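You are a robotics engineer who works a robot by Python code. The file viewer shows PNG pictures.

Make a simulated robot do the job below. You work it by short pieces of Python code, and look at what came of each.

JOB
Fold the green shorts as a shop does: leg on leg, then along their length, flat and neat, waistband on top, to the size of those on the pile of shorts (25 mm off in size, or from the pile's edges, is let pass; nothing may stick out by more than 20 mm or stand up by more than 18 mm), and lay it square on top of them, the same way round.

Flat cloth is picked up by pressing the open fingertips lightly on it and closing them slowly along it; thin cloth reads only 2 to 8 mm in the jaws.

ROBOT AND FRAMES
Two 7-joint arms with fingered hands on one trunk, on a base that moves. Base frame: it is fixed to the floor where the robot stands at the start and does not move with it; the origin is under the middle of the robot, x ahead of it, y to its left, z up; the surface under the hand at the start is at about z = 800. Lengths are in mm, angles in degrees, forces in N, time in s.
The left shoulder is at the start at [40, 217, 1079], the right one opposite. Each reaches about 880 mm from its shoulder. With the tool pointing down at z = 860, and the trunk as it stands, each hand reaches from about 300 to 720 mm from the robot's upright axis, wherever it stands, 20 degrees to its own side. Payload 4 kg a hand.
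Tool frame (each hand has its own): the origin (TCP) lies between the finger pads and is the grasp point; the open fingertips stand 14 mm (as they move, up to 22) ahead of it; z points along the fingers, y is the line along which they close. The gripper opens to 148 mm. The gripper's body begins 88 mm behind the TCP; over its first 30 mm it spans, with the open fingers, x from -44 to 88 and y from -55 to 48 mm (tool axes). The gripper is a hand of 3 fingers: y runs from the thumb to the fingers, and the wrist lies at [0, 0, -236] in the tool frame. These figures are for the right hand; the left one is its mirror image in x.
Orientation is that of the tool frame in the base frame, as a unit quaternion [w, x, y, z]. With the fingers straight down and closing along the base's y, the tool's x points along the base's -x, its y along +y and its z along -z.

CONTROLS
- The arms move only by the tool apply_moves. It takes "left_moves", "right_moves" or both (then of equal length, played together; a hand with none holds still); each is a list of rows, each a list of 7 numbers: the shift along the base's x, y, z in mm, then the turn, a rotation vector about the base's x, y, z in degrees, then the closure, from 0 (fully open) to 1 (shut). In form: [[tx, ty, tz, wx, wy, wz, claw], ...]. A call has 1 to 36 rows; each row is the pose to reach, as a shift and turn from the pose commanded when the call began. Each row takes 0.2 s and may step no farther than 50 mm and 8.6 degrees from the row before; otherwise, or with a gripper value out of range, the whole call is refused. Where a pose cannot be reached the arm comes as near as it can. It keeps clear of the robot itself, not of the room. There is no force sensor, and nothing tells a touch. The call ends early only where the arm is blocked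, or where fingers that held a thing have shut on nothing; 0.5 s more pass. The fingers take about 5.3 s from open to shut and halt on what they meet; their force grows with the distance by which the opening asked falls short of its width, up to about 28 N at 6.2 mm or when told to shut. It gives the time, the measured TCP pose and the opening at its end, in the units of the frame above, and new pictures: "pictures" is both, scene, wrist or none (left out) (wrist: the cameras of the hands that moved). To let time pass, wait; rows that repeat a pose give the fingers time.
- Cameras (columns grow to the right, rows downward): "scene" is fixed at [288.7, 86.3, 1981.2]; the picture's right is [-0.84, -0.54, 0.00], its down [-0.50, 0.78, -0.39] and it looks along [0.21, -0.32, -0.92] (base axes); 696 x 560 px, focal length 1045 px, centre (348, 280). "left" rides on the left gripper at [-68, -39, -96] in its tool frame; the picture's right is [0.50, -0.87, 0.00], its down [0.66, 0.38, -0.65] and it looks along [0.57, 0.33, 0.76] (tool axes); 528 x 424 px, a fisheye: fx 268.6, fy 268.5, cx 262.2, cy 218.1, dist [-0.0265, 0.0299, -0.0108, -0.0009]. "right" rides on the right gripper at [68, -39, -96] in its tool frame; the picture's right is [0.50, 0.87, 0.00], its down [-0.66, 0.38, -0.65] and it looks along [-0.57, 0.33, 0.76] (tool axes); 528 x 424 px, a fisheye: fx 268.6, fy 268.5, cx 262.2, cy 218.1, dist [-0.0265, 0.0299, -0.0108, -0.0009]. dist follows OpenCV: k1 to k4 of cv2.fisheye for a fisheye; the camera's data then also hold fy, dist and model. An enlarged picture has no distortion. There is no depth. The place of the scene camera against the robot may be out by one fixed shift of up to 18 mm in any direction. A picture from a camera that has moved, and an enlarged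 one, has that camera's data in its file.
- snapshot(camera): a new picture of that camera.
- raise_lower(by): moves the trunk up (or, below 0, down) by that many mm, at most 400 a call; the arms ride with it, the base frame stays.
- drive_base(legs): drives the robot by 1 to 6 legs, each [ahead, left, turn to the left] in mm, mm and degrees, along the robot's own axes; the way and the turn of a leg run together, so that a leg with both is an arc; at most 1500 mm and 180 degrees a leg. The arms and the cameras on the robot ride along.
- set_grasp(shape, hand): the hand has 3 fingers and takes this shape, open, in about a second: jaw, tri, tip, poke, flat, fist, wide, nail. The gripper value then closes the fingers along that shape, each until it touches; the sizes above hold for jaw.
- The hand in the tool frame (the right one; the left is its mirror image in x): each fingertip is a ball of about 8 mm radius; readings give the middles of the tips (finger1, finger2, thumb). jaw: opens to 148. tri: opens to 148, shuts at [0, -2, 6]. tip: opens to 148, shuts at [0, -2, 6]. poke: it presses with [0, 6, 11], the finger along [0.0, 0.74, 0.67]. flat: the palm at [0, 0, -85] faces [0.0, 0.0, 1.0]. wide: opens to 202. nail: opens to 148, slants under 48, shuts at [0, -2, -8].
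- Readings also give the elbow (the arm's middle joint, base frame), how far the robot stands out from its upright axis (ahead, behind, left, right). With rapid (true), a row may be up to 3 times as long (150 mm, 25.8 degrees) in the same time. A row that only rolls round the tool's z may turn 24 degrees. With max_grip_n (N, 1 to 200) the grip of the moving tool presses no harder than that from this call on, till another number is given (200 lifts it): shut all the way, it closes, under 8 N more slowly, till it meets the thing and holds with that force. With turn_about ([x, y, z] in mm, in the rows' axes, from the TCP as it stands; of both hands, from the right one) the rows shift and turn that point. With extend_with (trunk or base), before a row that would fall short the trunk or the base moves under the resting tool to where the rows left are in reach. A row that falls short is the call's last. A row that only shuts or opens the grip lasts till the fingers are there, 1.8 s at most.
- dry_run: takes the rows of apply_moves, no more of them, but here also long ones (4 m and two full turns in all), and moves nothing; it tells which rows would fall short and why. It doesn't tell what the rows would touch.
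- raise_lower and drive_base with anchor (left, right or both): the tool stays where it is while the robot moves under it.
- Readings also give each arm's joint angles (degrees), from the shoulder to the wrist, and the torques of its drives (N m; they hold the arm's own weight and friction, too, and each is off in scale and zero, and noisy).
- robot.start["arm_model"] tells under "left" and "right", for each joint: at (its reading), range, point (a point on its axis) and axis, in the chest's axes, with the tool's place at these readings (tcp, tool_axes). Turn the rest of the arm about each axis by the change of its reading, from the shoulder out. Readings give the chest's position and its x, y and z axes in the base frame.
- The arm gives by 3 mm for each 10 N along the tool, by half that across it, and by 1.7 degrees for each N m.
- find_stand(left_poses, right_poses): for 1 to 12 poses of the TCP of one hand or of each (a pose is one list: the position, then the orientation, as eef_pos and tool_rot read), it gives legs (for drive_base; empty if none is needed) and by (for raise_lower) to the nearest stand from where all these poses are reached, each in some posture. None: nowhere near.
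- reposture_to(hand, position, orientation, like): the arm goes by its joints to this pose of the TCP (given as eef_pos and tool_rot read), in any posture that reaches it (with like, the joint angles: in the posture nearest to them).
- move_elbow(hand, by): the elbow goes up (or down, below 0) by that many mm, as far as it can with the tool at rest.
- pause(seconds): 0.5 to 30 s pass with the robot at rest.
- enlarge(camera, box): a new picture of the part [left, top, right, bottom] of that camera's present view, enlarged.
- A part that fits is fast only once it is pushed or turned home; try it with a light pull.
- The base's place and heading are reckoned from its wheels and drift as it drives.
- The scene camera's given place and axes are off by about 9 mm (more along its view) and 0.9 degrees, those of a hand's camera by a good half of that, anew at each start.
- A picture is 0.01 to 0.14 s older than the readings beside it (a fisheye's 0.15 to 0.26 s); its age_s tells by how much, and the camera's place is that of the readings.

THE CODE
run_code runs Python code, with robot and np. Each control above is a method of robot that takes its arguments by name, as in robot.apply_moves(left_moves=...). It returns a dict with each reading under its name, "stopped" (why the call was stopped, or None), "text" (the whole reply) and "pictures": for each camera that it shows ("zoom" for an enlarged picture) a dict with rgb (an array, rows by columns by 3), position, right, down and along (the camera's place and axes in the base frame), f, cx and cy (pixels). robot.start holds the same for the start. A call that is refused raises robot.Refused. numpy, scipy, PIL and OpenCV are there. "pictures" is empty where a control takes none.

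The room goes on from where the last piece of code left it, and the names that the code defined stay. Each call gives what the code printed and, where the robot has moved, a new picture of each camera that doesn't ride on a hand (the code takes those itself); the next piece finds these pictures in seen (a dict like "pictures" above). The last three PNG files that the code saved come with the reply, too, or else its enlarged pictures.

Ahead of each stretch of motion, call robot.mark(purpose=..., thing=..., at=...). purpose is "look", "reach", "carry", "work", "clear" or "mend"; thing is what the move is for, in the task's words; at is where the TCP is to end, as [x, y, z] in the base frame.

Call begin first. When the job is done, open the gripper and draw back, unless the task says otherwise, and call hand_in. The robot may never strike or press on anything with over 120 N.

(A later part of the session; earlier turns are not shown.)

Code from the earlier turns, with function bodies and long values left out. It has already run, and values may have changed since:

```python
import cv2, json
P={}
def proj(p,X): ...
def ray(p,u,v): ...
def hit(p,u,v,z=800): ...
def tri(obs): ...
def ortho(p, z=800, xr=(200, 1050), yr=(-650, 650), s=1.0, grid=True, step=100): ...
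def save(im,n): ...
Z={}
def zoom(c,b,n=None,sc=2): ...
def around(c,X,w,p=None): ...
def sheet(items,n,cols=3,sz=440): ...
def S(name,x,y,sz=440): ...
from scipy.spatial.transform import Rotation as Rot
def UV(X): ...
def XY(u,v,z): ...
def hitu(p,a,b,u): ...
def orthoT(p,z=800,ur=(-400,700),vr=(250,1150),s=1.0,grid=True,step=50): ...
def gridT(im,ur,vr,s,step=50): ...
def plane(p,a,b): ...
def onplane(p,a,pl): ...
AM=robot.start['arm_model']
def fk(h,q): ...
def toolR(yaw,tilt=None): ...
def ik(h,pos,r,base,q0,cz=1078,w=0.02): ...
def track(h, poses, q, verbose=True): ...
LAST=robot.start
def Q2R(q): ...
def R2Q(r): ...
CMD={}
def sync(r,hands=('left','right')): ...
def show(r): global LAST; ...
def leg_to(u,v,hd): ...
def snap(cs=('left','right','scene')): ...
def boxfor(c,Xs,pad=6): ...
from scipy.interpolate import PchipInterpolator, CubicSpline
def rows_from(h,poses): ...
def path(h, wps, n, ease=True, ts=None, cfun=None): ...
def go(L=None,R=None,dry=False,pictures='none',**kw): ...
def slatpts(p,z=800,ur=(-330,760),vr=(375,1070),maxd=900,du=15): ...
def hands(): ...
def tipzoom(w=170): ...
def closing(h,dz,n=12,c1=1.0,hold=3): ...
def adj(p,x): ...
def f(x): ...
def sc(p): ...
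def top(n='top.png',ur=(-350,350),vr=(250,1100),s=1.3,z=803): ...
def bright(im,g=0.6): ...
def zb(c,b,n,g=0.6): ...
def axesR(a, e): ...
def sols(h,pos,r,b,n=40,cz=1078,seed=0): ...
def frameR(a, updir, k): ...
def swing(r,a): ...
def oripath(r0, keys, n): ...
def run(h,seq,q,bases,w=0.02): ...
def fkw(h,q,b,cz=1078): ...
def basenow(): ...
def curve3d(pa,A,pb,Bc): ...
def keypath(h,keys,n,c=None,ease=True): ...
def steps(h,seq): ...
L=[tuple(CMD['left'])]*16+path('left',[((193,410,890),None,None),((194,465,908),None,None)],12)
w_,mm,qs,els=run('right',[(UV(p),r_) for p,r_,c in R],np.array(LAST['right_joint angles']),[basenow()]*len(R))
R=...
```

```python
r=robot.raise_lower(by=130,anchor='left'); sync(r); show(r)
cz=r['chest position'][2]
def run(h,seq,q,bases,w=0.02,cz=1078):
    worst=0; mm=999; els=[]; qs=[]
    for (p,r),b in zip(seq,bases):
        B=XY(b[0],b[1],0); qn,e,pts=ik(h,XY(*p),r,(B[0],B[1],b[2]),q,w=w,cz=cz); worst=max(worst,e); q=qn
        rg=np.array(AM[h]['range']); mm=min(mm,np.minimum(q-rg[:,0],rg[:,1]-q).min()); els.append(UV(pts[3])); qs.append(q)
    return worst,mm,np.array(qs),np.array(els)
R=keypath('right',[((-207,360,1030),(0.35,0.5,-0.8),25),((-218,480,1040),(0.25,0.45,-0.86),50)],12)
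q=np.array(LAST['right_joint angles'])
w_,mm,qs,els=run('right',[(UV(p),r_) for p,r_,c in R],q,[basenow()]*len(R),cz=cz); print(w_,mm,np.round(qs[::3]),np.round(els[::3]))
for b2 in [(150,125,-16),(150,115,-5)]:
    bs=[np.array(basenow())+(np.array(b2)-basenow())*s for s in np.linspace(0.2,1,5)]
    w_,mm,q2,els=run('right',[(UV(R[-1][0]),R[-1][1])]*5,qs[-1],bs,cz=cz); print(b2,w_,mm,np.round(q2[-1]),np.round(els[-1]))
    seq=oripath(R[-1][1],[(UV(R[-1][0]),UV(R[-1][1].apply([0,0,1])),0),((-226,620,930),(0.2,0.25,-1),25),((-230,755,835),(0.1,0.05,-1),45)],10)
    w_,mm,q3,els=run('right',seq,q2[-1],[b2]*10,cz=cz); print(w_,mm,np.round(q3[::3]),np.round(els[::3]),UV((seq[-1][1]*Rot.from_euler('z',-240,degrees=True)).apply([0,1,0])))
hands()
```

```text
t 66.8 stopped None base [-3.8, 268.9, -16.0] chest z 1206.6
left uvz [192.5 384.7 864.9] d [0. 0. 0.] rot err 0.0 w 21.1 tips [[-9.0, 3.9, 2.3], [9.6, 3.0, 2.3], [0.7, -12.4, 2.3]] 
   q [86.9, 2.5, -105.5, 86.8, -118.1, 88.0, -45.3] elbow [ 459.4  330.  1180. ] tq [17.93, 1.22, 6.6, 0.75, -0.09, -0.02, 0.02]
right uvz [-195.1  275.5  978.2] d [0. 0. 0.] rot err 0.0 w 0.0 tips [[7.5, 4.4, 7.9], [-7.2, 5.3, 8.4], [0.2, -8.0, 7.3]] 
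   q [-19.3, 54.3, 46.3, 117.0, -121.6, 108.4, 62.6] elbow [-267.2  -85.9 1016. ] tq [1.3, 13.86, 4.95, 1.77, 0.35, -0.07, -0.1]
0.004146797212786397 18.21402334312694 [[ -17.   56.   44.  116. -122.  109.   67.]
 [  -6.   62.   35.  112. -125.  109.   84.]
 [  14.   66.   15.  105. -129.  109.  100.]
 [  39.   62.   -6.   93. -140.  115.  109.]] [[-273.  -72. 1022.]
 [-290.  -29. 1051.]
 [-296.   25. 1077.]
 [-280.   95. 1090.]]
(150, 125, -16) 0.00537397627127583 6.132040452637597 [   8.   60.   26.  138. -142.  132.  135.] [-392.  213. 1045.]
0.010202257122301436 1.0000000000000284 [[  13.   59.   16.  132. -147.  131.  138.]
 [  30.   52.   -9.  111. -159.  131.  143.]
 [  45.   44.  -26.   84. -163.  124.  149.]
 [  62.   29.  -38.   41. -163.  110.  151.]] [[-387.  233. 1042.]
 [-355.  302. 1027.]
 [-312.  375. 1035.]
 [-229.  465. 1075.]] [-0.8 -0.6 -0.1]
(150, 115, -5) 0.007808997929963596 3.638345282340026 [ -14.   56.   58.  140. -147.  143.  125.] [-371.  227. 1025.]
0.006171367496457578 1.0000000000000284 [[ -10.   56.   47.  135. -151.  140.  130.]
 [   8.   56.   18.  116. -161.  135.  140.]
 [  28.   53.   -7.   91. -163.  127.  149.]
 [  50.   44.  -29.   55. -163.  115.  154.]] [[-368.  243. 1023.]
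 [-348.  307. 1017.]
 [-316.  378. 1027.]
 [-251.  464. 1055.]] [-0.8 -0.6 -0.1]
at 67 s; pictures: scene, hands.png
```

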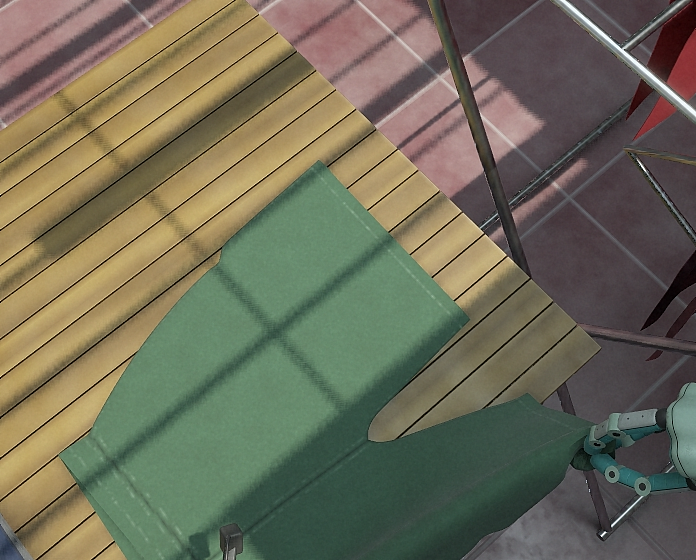

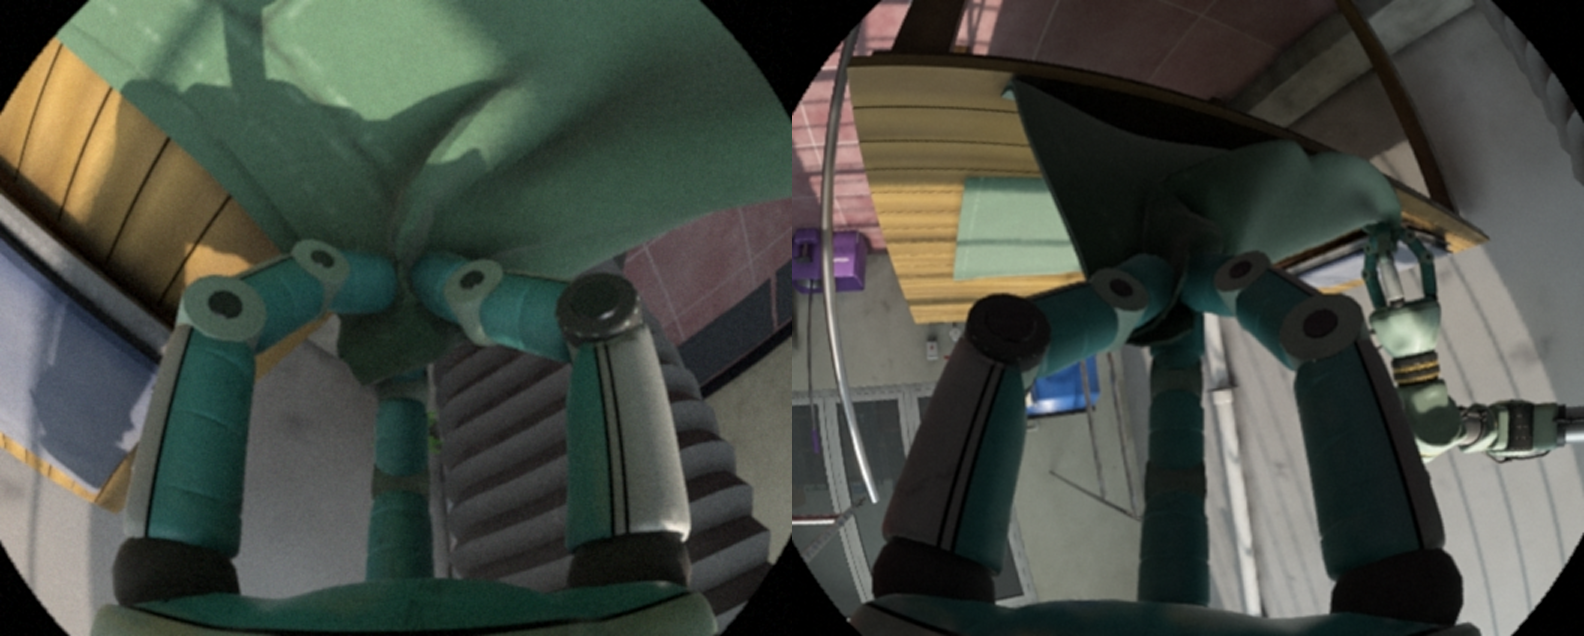

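```python
q=np.array(LAST['right_joint angles']); b0=basenow()
for end,ax in [((-226,600,950),(0.1,0.42,-0.9)),((-226,630,930),(0.08,0.5,-0.86))]:
  R=keypath('right',[((-207,365,1030),(0.33,0.5,-0.8),22),((-218,490,1030),(0.2,0.45,-0.86),45),(end,ax,62)],16)
  w_,mm,qs,els=run('right',[(UV(p),r_) for p,r_,c in R],q,[b0]*len(R),cz=cz); print(end,w_,mm,np.round(qs[-1]),np.round(els[els[:,0].argmin()]),np.round(els[-1]))
  for b2 in [(150,125,-16),(185,120,-10),(200,112,-4)]:
    bs=[np.array(b0)+(np.array(b2)-b0)*s for s in np.linspace(0.2,1,5)]
    w_,mm,q2,els=run('right',[(UV(R[-1][0]),R[-1][1])]*5,qs[-1],bs,cz=cz); print(' ',b2,round(w_),round(mm),np.round(q2[-1]),np.round(els[-1]))
    seq=oripath(R[-1][1],[(UV(R[-1][0]),UV(R[-1][1].apply([0,0,1])),0),((-228,690,870),(0.1,0.25,-1),15),((-230,755,835),(0.05,0.08,-1),30)],10)
    w_,mm,q3,els=run('right',seq,q2[-1],[b2]*10,cz=cz); print('     ',round(w_),round(mm),np.round(q3[-1]),np.round(els[-1]))
```

```text
(-226, 600, 950) 0.005016155032856883 1.6713479843795085 [  63.   38.  -22.   48. -162.  101.  115.] [-297.   16. 1076.] [-176.  238. 1101.]
  (150, 125, -16) 0 2 [  26.   54.   -9.  119. -162.  121.  146.] [-360.  285. 1024.]
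      0 1 [  60.   31.  -41.   48. -163.  109.  155.] [-238.  457. 1068.]
  (185, 120, -10) 0 3 [   9.   59.   11.  118. -157.  118.  142.] [-334.  270. 1029.]
      0 1 [  56.   40.  -34.   49. -163.  110.  152.] [-221.  458. 1065.]
  (200, 112, -4) 0 4 [  -6.   57.   30.  117. -157.  120.  137.] [-312.  267. 1023.]
      0 1 [  50.   47.  -26.   52. -163.  111.  150.] [-214.  458. 1062.]
(-226, 630, 930) 0.005115818871153042 1.7941057236559743 [  63.   34.  -18.   42. -162.   90.  116.] [-297.   16. 1076.] [-157.  250. 1094.]
  (150, 125, -16) 0 1 [  24.   52.  -11.  116. -163.  110.  151.] [-351.  285. 1010.]
      0 1 [  60.   31.  -41.   48. -163.  109.  156.] [-238.  457. 1068.]
  (185, 120, -10) 0 2 [   9.   54.    9.  115. -160.  110.  144.] [-319.  274. 1007.]
      0 1 [  56.   40.  -34.   49. -163.  110.  152.] [-221.  458. 1065.]
  (200, 112, -4) 0 3 [  -4.   54.   26.  115. -159.  110.  140.] [-299.  270. 1004.]
      0 1 [  50.   47.  -26.   52. -163.  111.  150.] [-214.  458. 1062.]
at 67 s; pictures: none, as the robot has not moved
```

```python
R=keypath('right',[((-205,370,1050),(0.35,0.52,-0.78),20),((-214,490,1076),(0.22,0.5,-0.84),42),((-222,570,1025),(0.12,0.48,-0.87),55),((-226,620,955),(0.08,0.48,-0.87),62)],20)
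L=path('left',[((193,425,895),None,None),((194,485,915),None,None),((194,520,908),None,None),((194,548,892),None,None)],20,ts=[0.25,0.5,0.75,1])
print(steps('right',R))
r=go(L,R,dry=True)
if 'every row is in reach' in r['text']:
    r=go(L,R); top(vr=(250,900),s=1.5); hands()
```

```text
[29.9  5.7]
left hand would fall short: row 20 (row 20: the arm is stretched; short by 6.0 mm and 0.0 degrees; the last pose is in reach with the trunk moved by -50.0 mm; with extend_with the robot looks for a place from which the rows are in reach)
left fingertips at the last pose, as now bent (base frame): [[590.0, 37.0, 891.0], [574.0, 46.0, 891.0], [574.0, 28.0, 891.0]]
right fingertips at the last pose, as now bent (base frame): [[543.0, -376.0, 951.0], [544.0, -391.0, 952.0], [532.0, -386.0, 946.0]]
at 67 s; pictures: scene
```

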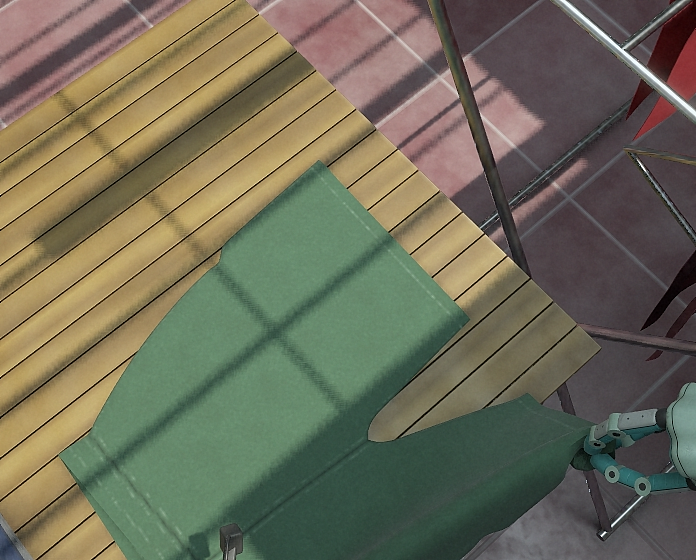

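```python
R=keypath('right',[((-192,370,1048),(0.35,0.52,-0.78),20),((-198,490,1072),(0.22,0.5,-0.84),42),((-207,570,1025),(0.12,0.48,-0.87),55),((-217,620,955),(0.08,0.48,-0.87),62)],20)
L=path('left',[((183,425,897),None,None),((179,480,915),None,None),((179,505,912),None,None),((179,520,905),None,None)],20,ts=[0.25,0.5,0.75,1])
print(np.round([np.linalg.norm(a[0]-b[0]) for a,b in zip(L,R)]))
r=go(L,R,dry=True)
if 'every row is in reach' in r['text']:
    r=go(L,R); top(vr=(250,900),s=1.5); hands()
```

```text
[417. 415. 413. 411. 410. 408. 407. 406. 407. 409. 409. 409. 408. 407.
 407. 408. 409. 409. 410. 411.]
every row is in reach
left fingertips at the last pose, as now bent (base frame): [[559.0, 30.0, 904.0], [543.0, 39.0, 904.0], [543.0, 21.0, 904.0]]
right fingertips at the last pose, as now bent (base frame): [[545.0, -368.0, 951.0], [547.0, -383.0, 952.0], [534.0, -377.0, 946.0]]
t 71.5 stopped None base [-3.8, 268.9, -16.1] chest z 1206.8
left uvz [178.  521.6 905.8] d [ 1.3 -1.4  0.8] rot err 0.0 w 21.1 tips [[-9.0, 3.9, 2.3], [9.6, 3.0, 2.3], [0.7, -12.4, 2.3]] 
   q [88.8, -11.5, -106.2, 38.8, -106.5, 94.3, -83.5] elbow [ 371.4  316.3 1192. ] tq [20.25, 1.83, 3.89, -0.56, -0.26, 0.1, -0.02]
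right uvz [-216.8  620.   955.3] d [0.1 0.2 0.3] rot err 0.1 w 0.0 tips [[7.8, 4.6, 6.8], [-7.2, 5.3, 8.4], [0.2, -8.0, 7.3]] 
   q [67.6, 43.2, -42.9, 51.5, -142.3, 87.8, 129.6] elbow [-195.8  227.5 1121. ] tq [17.05, 5.4, 4.24, 2.69, -0.55, -0.51, -0.01]
at 72 s; pictures: scene, top.png, hands.png
```

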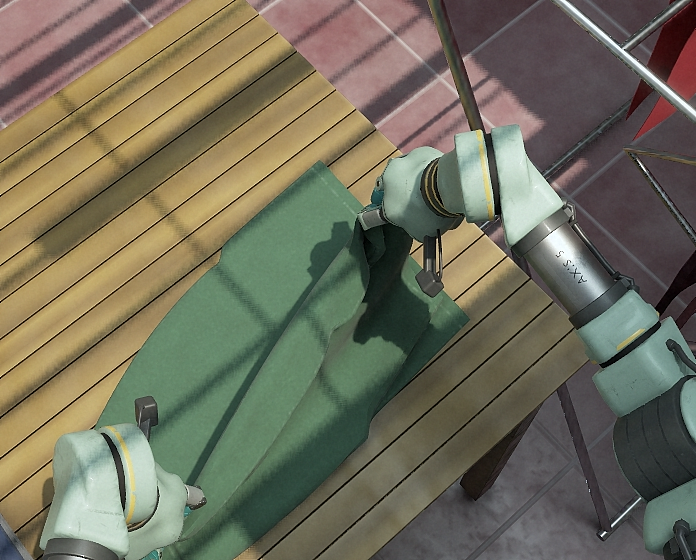

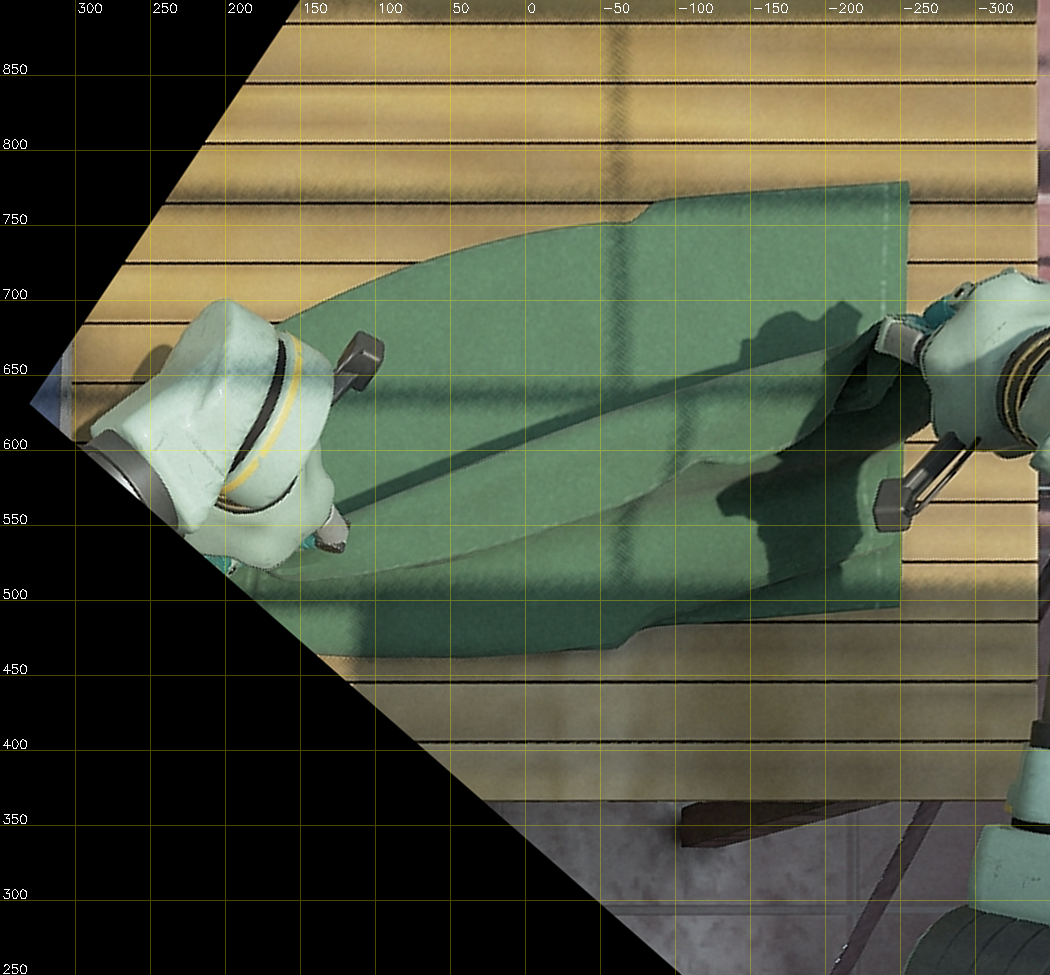

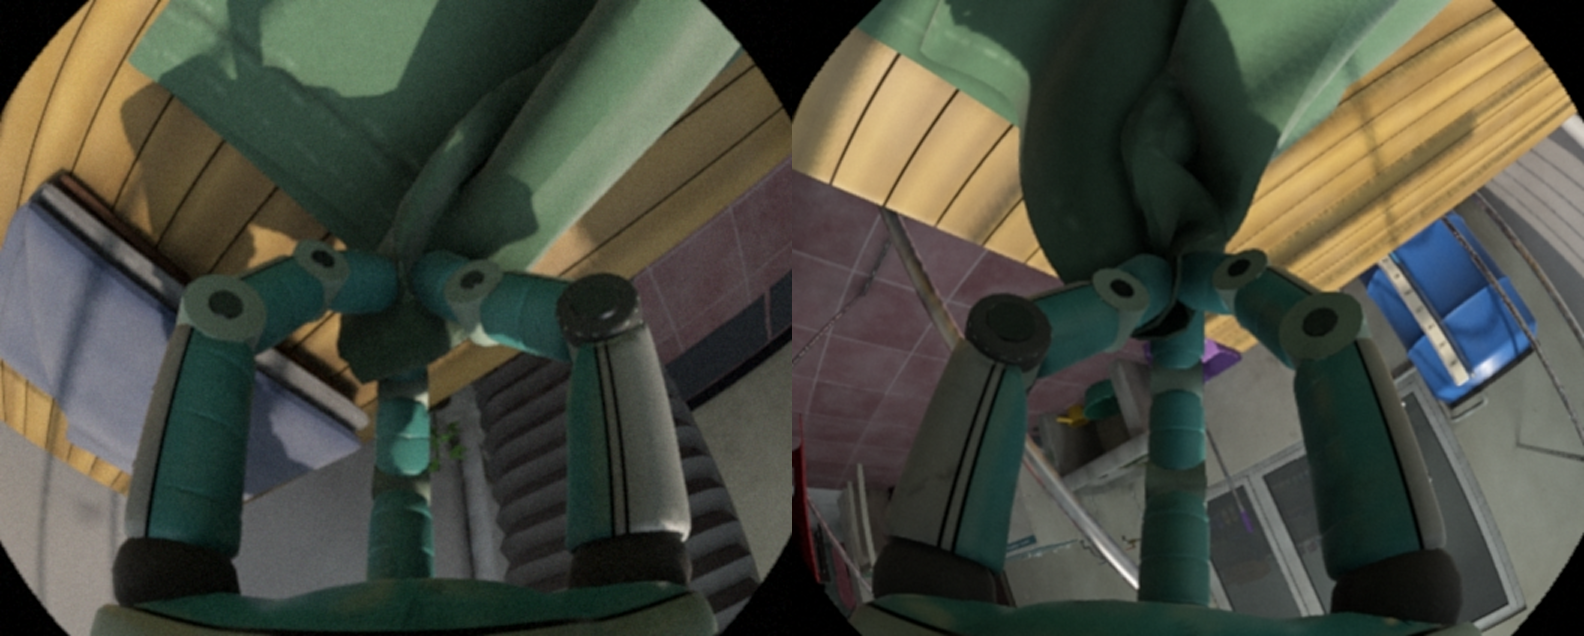

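```python
zb('scene',[280,180,480,400],'ja',0.7)
zb('right',[100,0,430,230],'jb')
zb('left',[250,0,528,230],'jc')
```

```text
at 72 s; pictures: zja.png, zjb.png, zjc.png
```

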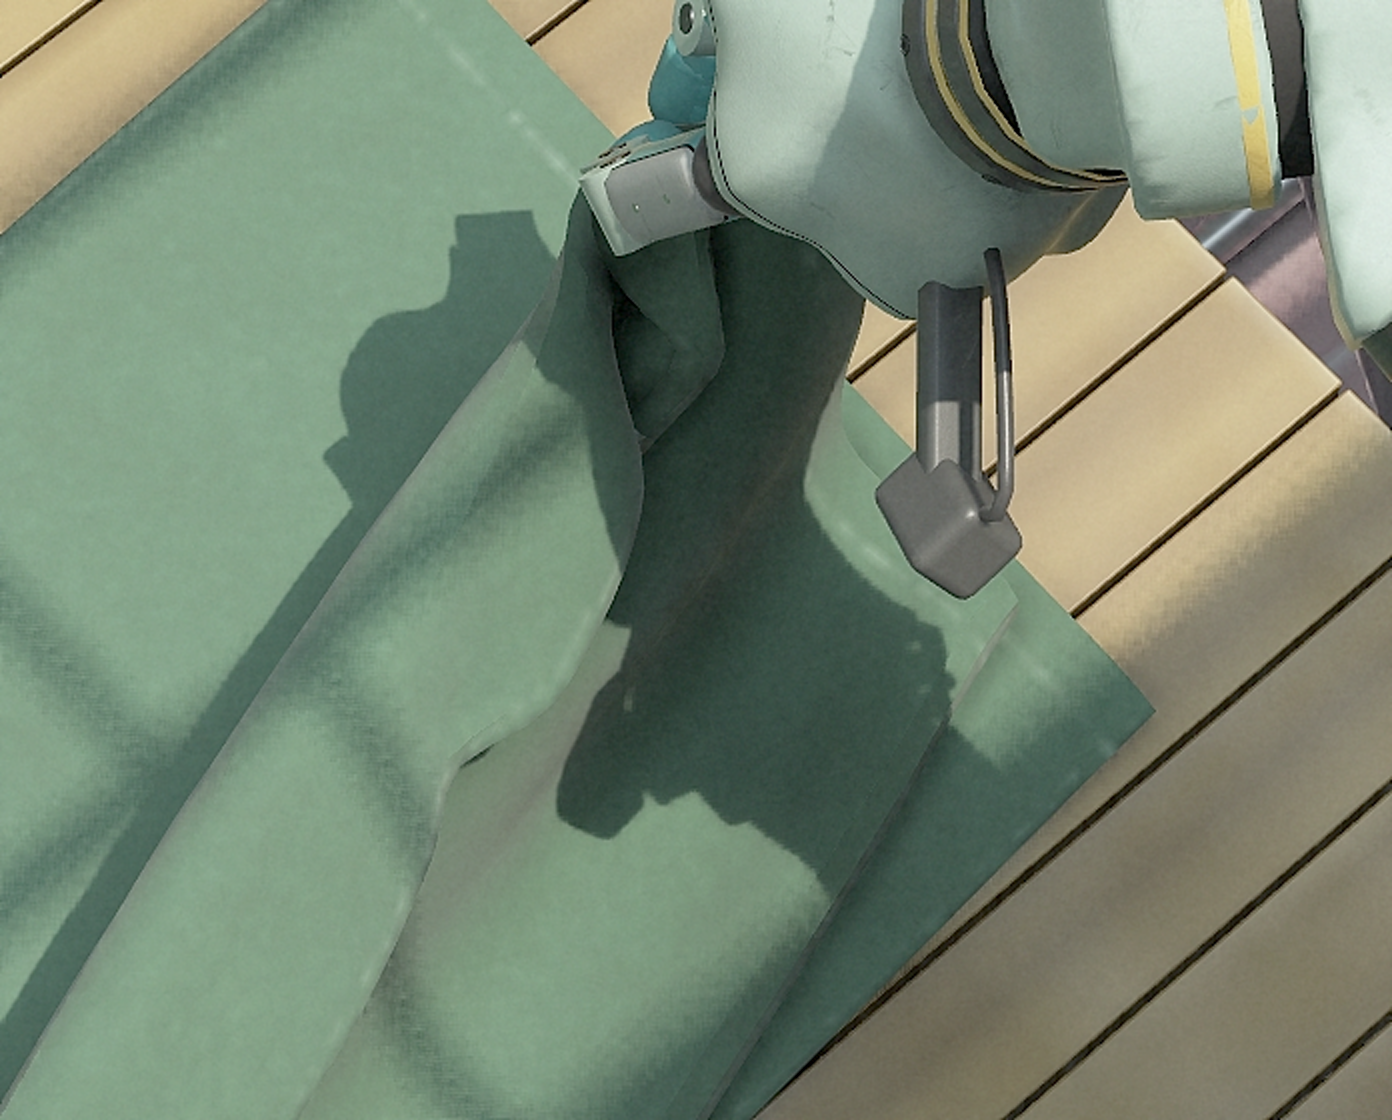

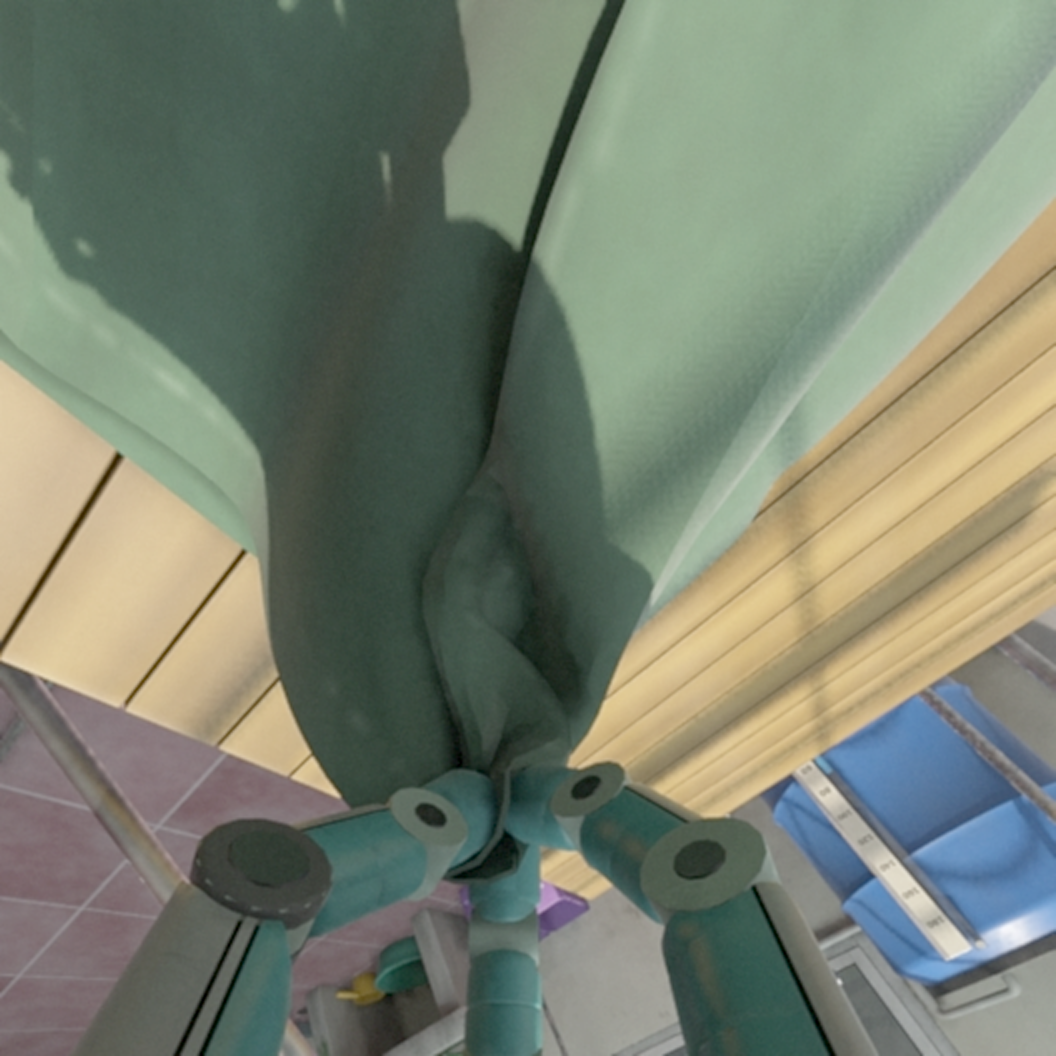

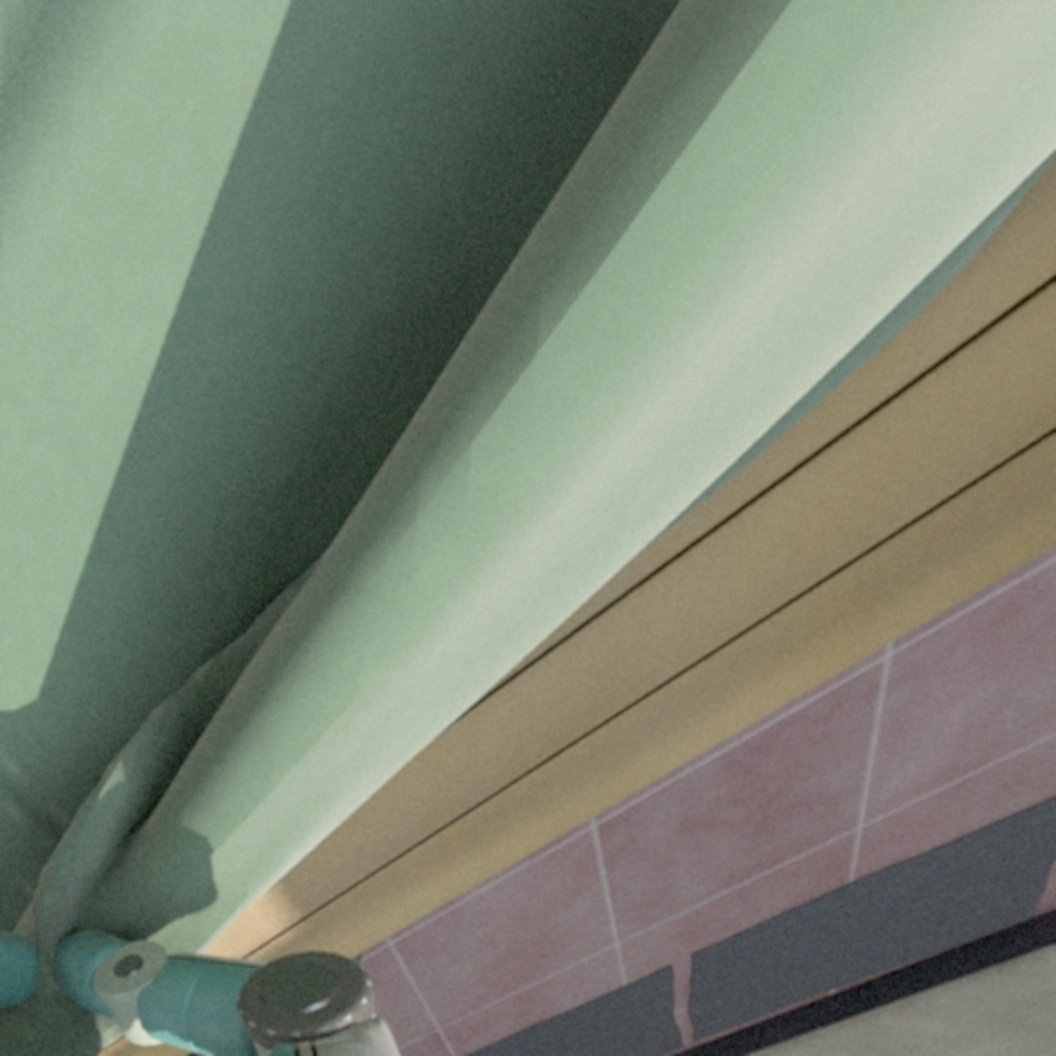

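```python
robot.mark(purpose='mend',thing='green shorts, land the upper leg\'s inner hem corner on the lower one',at=[float(x) for x in XY(-200,495,1060)])
R=keypath('right',[((-208,575,1025),(0.1,0.4,-0.91),3),((-202,495,1060),(0.12,0.3,-0.95),6)],10)
r=go(None,R); top(vr=(350,850),ur=(-350,250),s=1.8); hands()
```

```text
t 74.5 stopped None base [-3.8, 268.9, -16.0] chest z 1206.9
left uvz [178.5 521.5 905.9] d [ 1.3 -0.9  0.9] rot err 0.0 w 21.1 tips [[-9.0, 3.9, 2.3], [9.6, 3.0, 2.3], [0.7, -12.4, 2.3]] 
   q [88.8, -11.5, -106.2, 38.6, -106.4, 94.3, -83.7] elbow [ 371.4  316.3 1192. ] tq [19.89, 0.77, 4.58, -0.6, -0.14, -0.03, 0.0]
right uvz [-202.3  494.6 1060.8] d [-0.5 -0.2  0.8] rot err 0.1 w 0.0 tips [[7.8, 4.6, 6.8], [-7.2, 5.3, 8.4], [0.2, -8.0, 7.3]] 
   q [76.0, 59.3, -50.6, 79.4, -141.1, 118.9, 137.8] elbow [-261.1  164.8 1176. ] tq [14.32, 3.43, 5.13, 1.2, -0.36, -0.08, -0.1]
at 75 s; pictures: scene, top.png, hands.png
```

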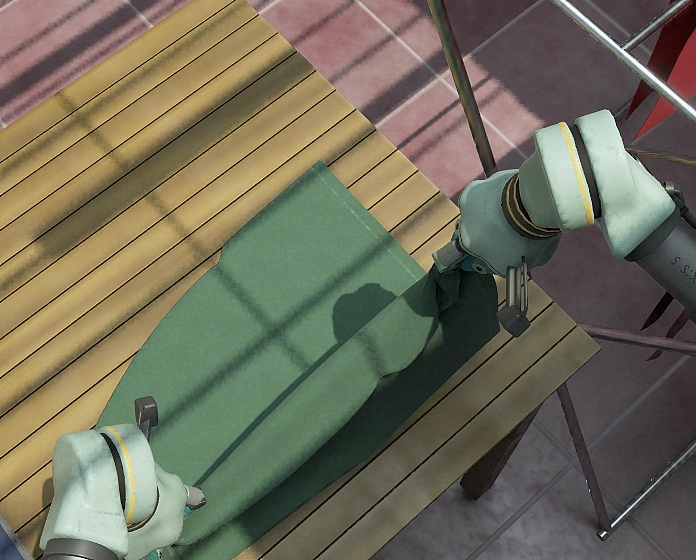

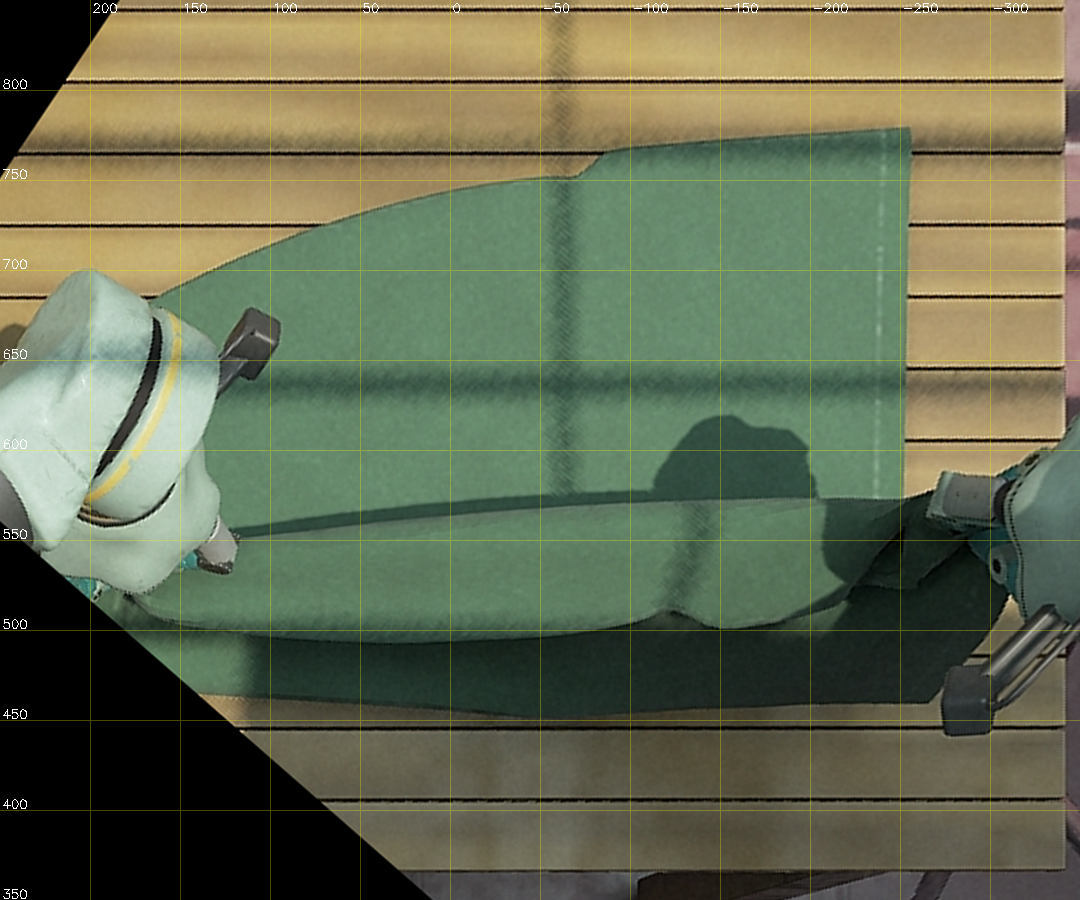

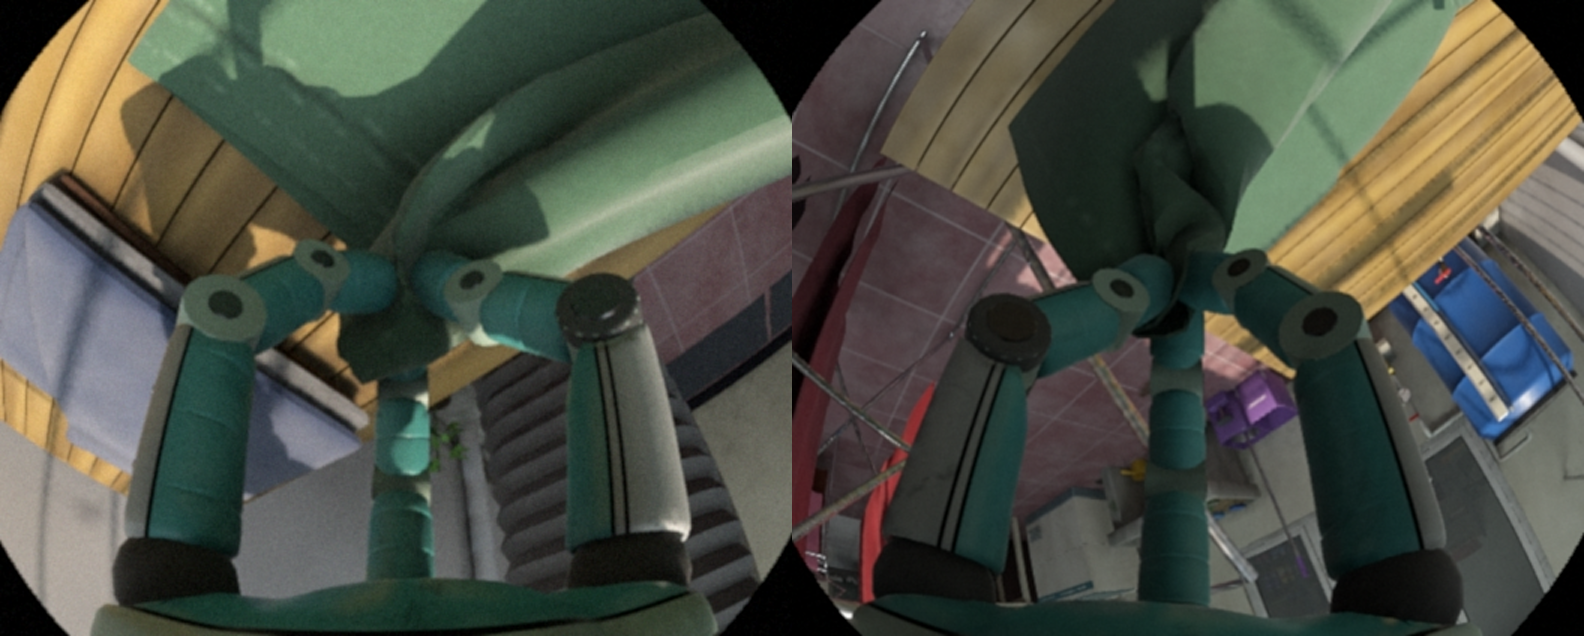

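```python
ps_=sc(P['scene']); a=proj(ps_,XY(-265,460,803)); print(a)
X,e=tri([(ps_,*a),(P['right'],(1010-792)/1.5,126/1.5)]); print(UV(X),e)
```

```text
[499.9 332. ]
[-232.7  441.9  899.3] [2.4, 2.4]
at 75 s; pictures: none, as the robot has not moved
```

```python
zb('scene',[450,280,550,380],'ka',0.55)
zb('right',[105,44,185,124],'kb',0.55)
zb('left',[430,0,528,130],'kc',0.55)
```

```text
at 76 s; pictures: zka.png, zkb.png, zkc.png
```

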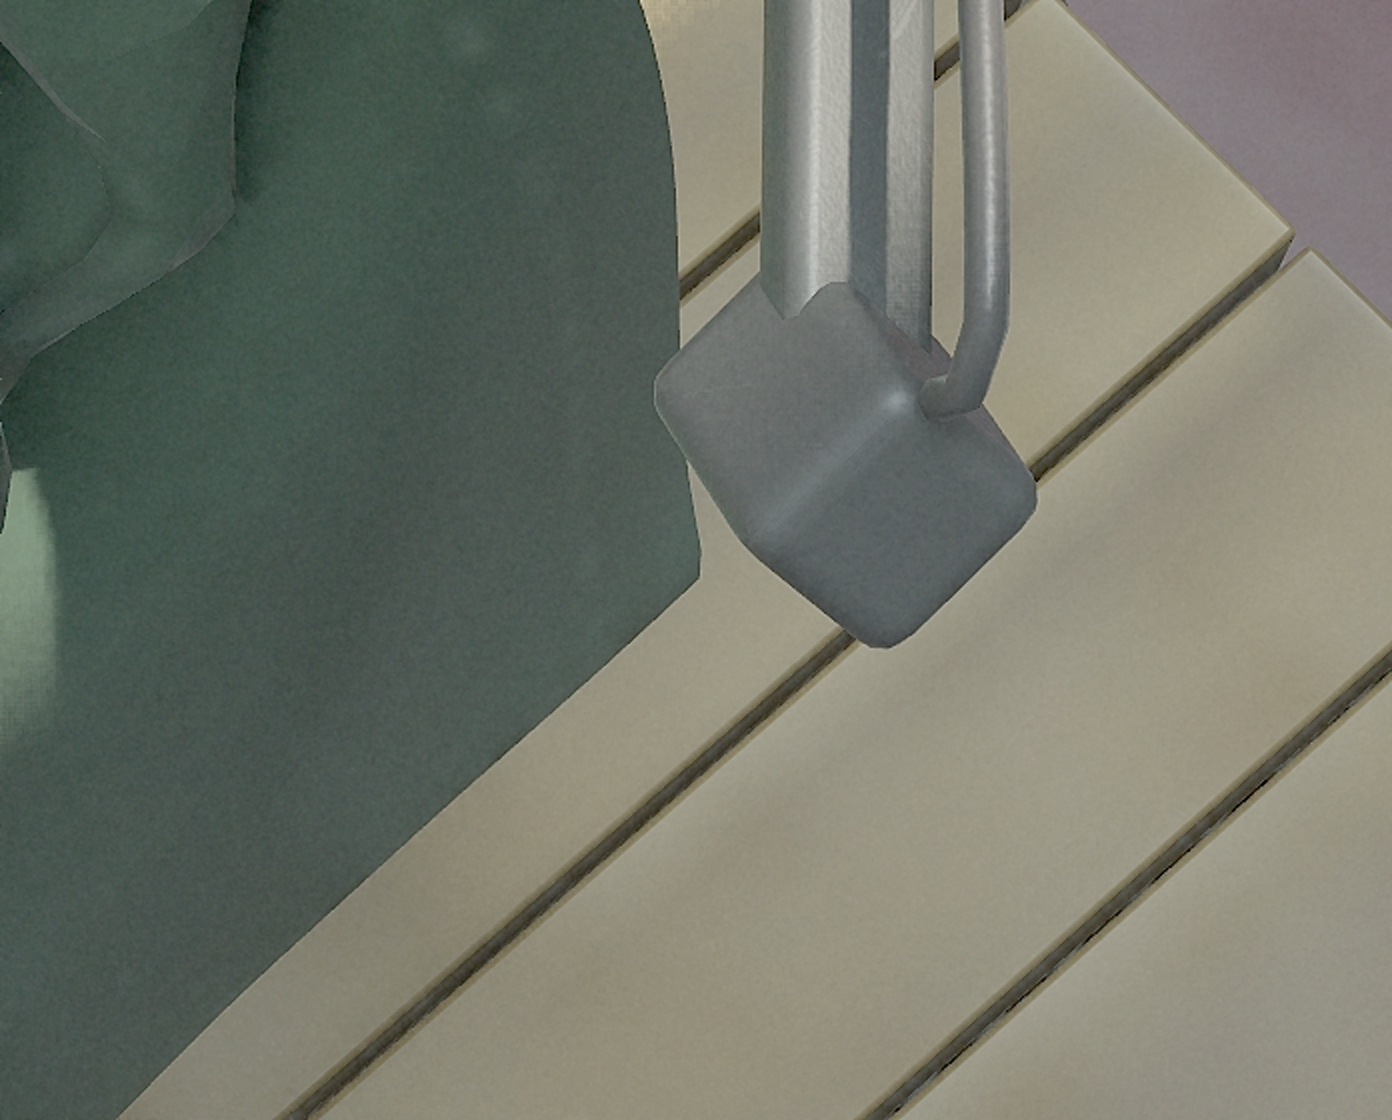

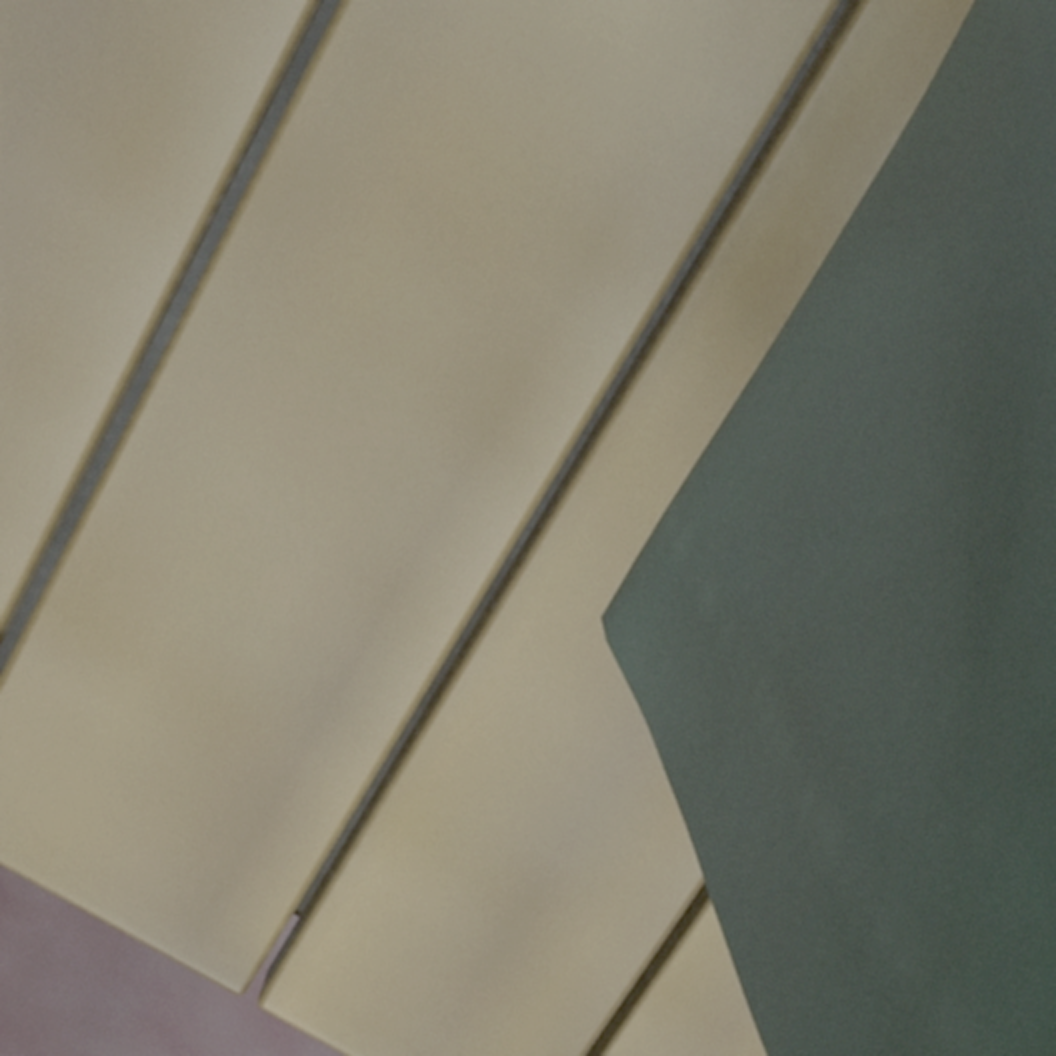

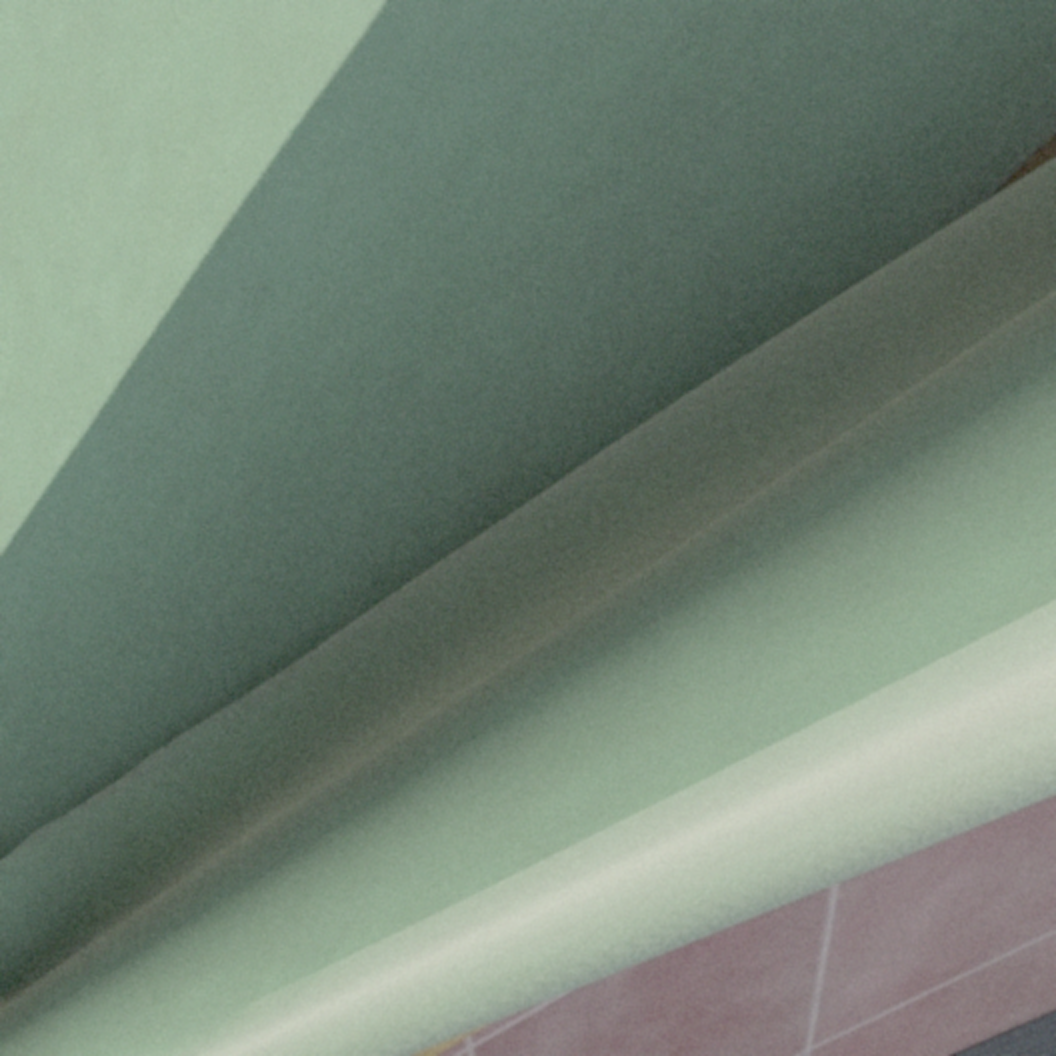

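```python
kb=Z['kb']; ka=sc(Z['ka'])
print(UV(kb['position']),'slat end seen at',UV(hit(kb,250/2,997/2,800)),'scene',UV(hit(ka,1300/2,243/2,800)))
off=XY(-342,446.5,800)-hit(kb,250/2,997/2,800); kb2=dict(kb); kb2['position']=kb['position']+off
for z in (800,830,860,890): print(z,UV(hit(kb2,602/2,620/2,z)),UV(hit(ka,700/2,576/2,z)))
```

```text
[-159.7  410.1 1141.2] slat end seen at [-345.7  440.1  800. ] scene [-342.3  445.4  800. ]
800 [-262.8  457.7  800. ] [-267.   460.7  800. ]
830 [-253.4  454.1  830. ] [-256.3  455.6  830. ]
860 [-244.   450.5  860. ] [-245.6  450.4  860. ]
890 [-234.6  446.8  890. ] [-235.   445.3  890. ]
at 76 s; pictures: none, as the robot has not moved
```

```python
robot.mark(purpose='work',thing='green shorts, lay the near leg on the far leg',at=[float(x) for x in XY(-227,755,830)])
R=keypath('right',[((-205,512,1018),(0.12,0.33,-0.94),3),((-210,555,975),(0.1,0.4,-0.91),6),((-217,622,935),(0.08,0.48,-0.87),9)],13)
r=go(None,R); top(vr=(350,850),ur=(-350,250),s=1.8)
q=np.array(LAST['right_joint angles']); b0=basenow()
for b2 in [(170,112,-10),(200,105,-5)]:
    bs=[np.array(b0)+(np.array(b2)-b0)*s for s in np.linspace(0.2,1,5)]
    w_,mm,q2,els=run('right',[(UV(R[-1][0]),R[-1][1])]*5,q,bs,cz=cz); print(' ',b2,round(w_),round(mm),np.round(q2[-1]),np.round(els[-1]))
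    w_,mm,q2,els=run('left',[(UV(CMD['left'][0]),CMD['left'][1])]*5,np.array(LAST['left_joint angles']),bs,cz=cz); print('  L',b2,round(w_),round(mm),np.round(q2[-1]),np.round(els[-1]))
```

```text
t 79.2 stopped None base [-3.8, 268.9, -16.1] chest z 1206.9
left uvz [178.  521.3 906. ] d [ 1.  -1.3  1. ] rot err 0.0 w 21.1 tips [[-9.0, 3.9, 2.3], [9.6, 3.0, 2.3], [0.7, -12.4, 2.3]] 
   q [88.8, -11.4, -106.2, 38.8, -106.5, 94.3, -83.5] elbow [ 371.4  316.3 1192. ] tq [19.9, 1.22, 3.72, -0.88, -0.14, 0.12, -0.14]
right uvz [-216.9  622.2  935.1] d [0.2 0.  0.1] rot err 0.3 w 0.0 tips [[7.8, 4.6, 6.8], [-7.2, 5.3, 8.4], [0.2, -8.0, 7.3]] 
   q [65.6, 41.7, -40.7, 49.5, -143.4, 85.9, 143.7] elbow [-188.9  229.7 1110.9] tq [17.08, 5.35, 4.08, 3.02, -0.47, -0.45, -0.03]
  (170, 112, -10) 0 1 [  13.   61.   -2.  117. -155.  104.  171.] [-351.  275. 1040.]
  L (170, 112, -10) 0 18 [  91.    8. -104.  104. -119.   91.  -41.] [ 449.  492. 1208.]
  (200, 105, -5) 0 1 [  -7.   66.   17.  115. -147.   96.  171.] [-334.  259. 1063.]
  L (200, 105, -5) 0 15 [  91.   -2. -104.   94. -117.   91.  -46.] [ 446.  470. 1207.]
at 79 s; pictures: scene, top.png
```

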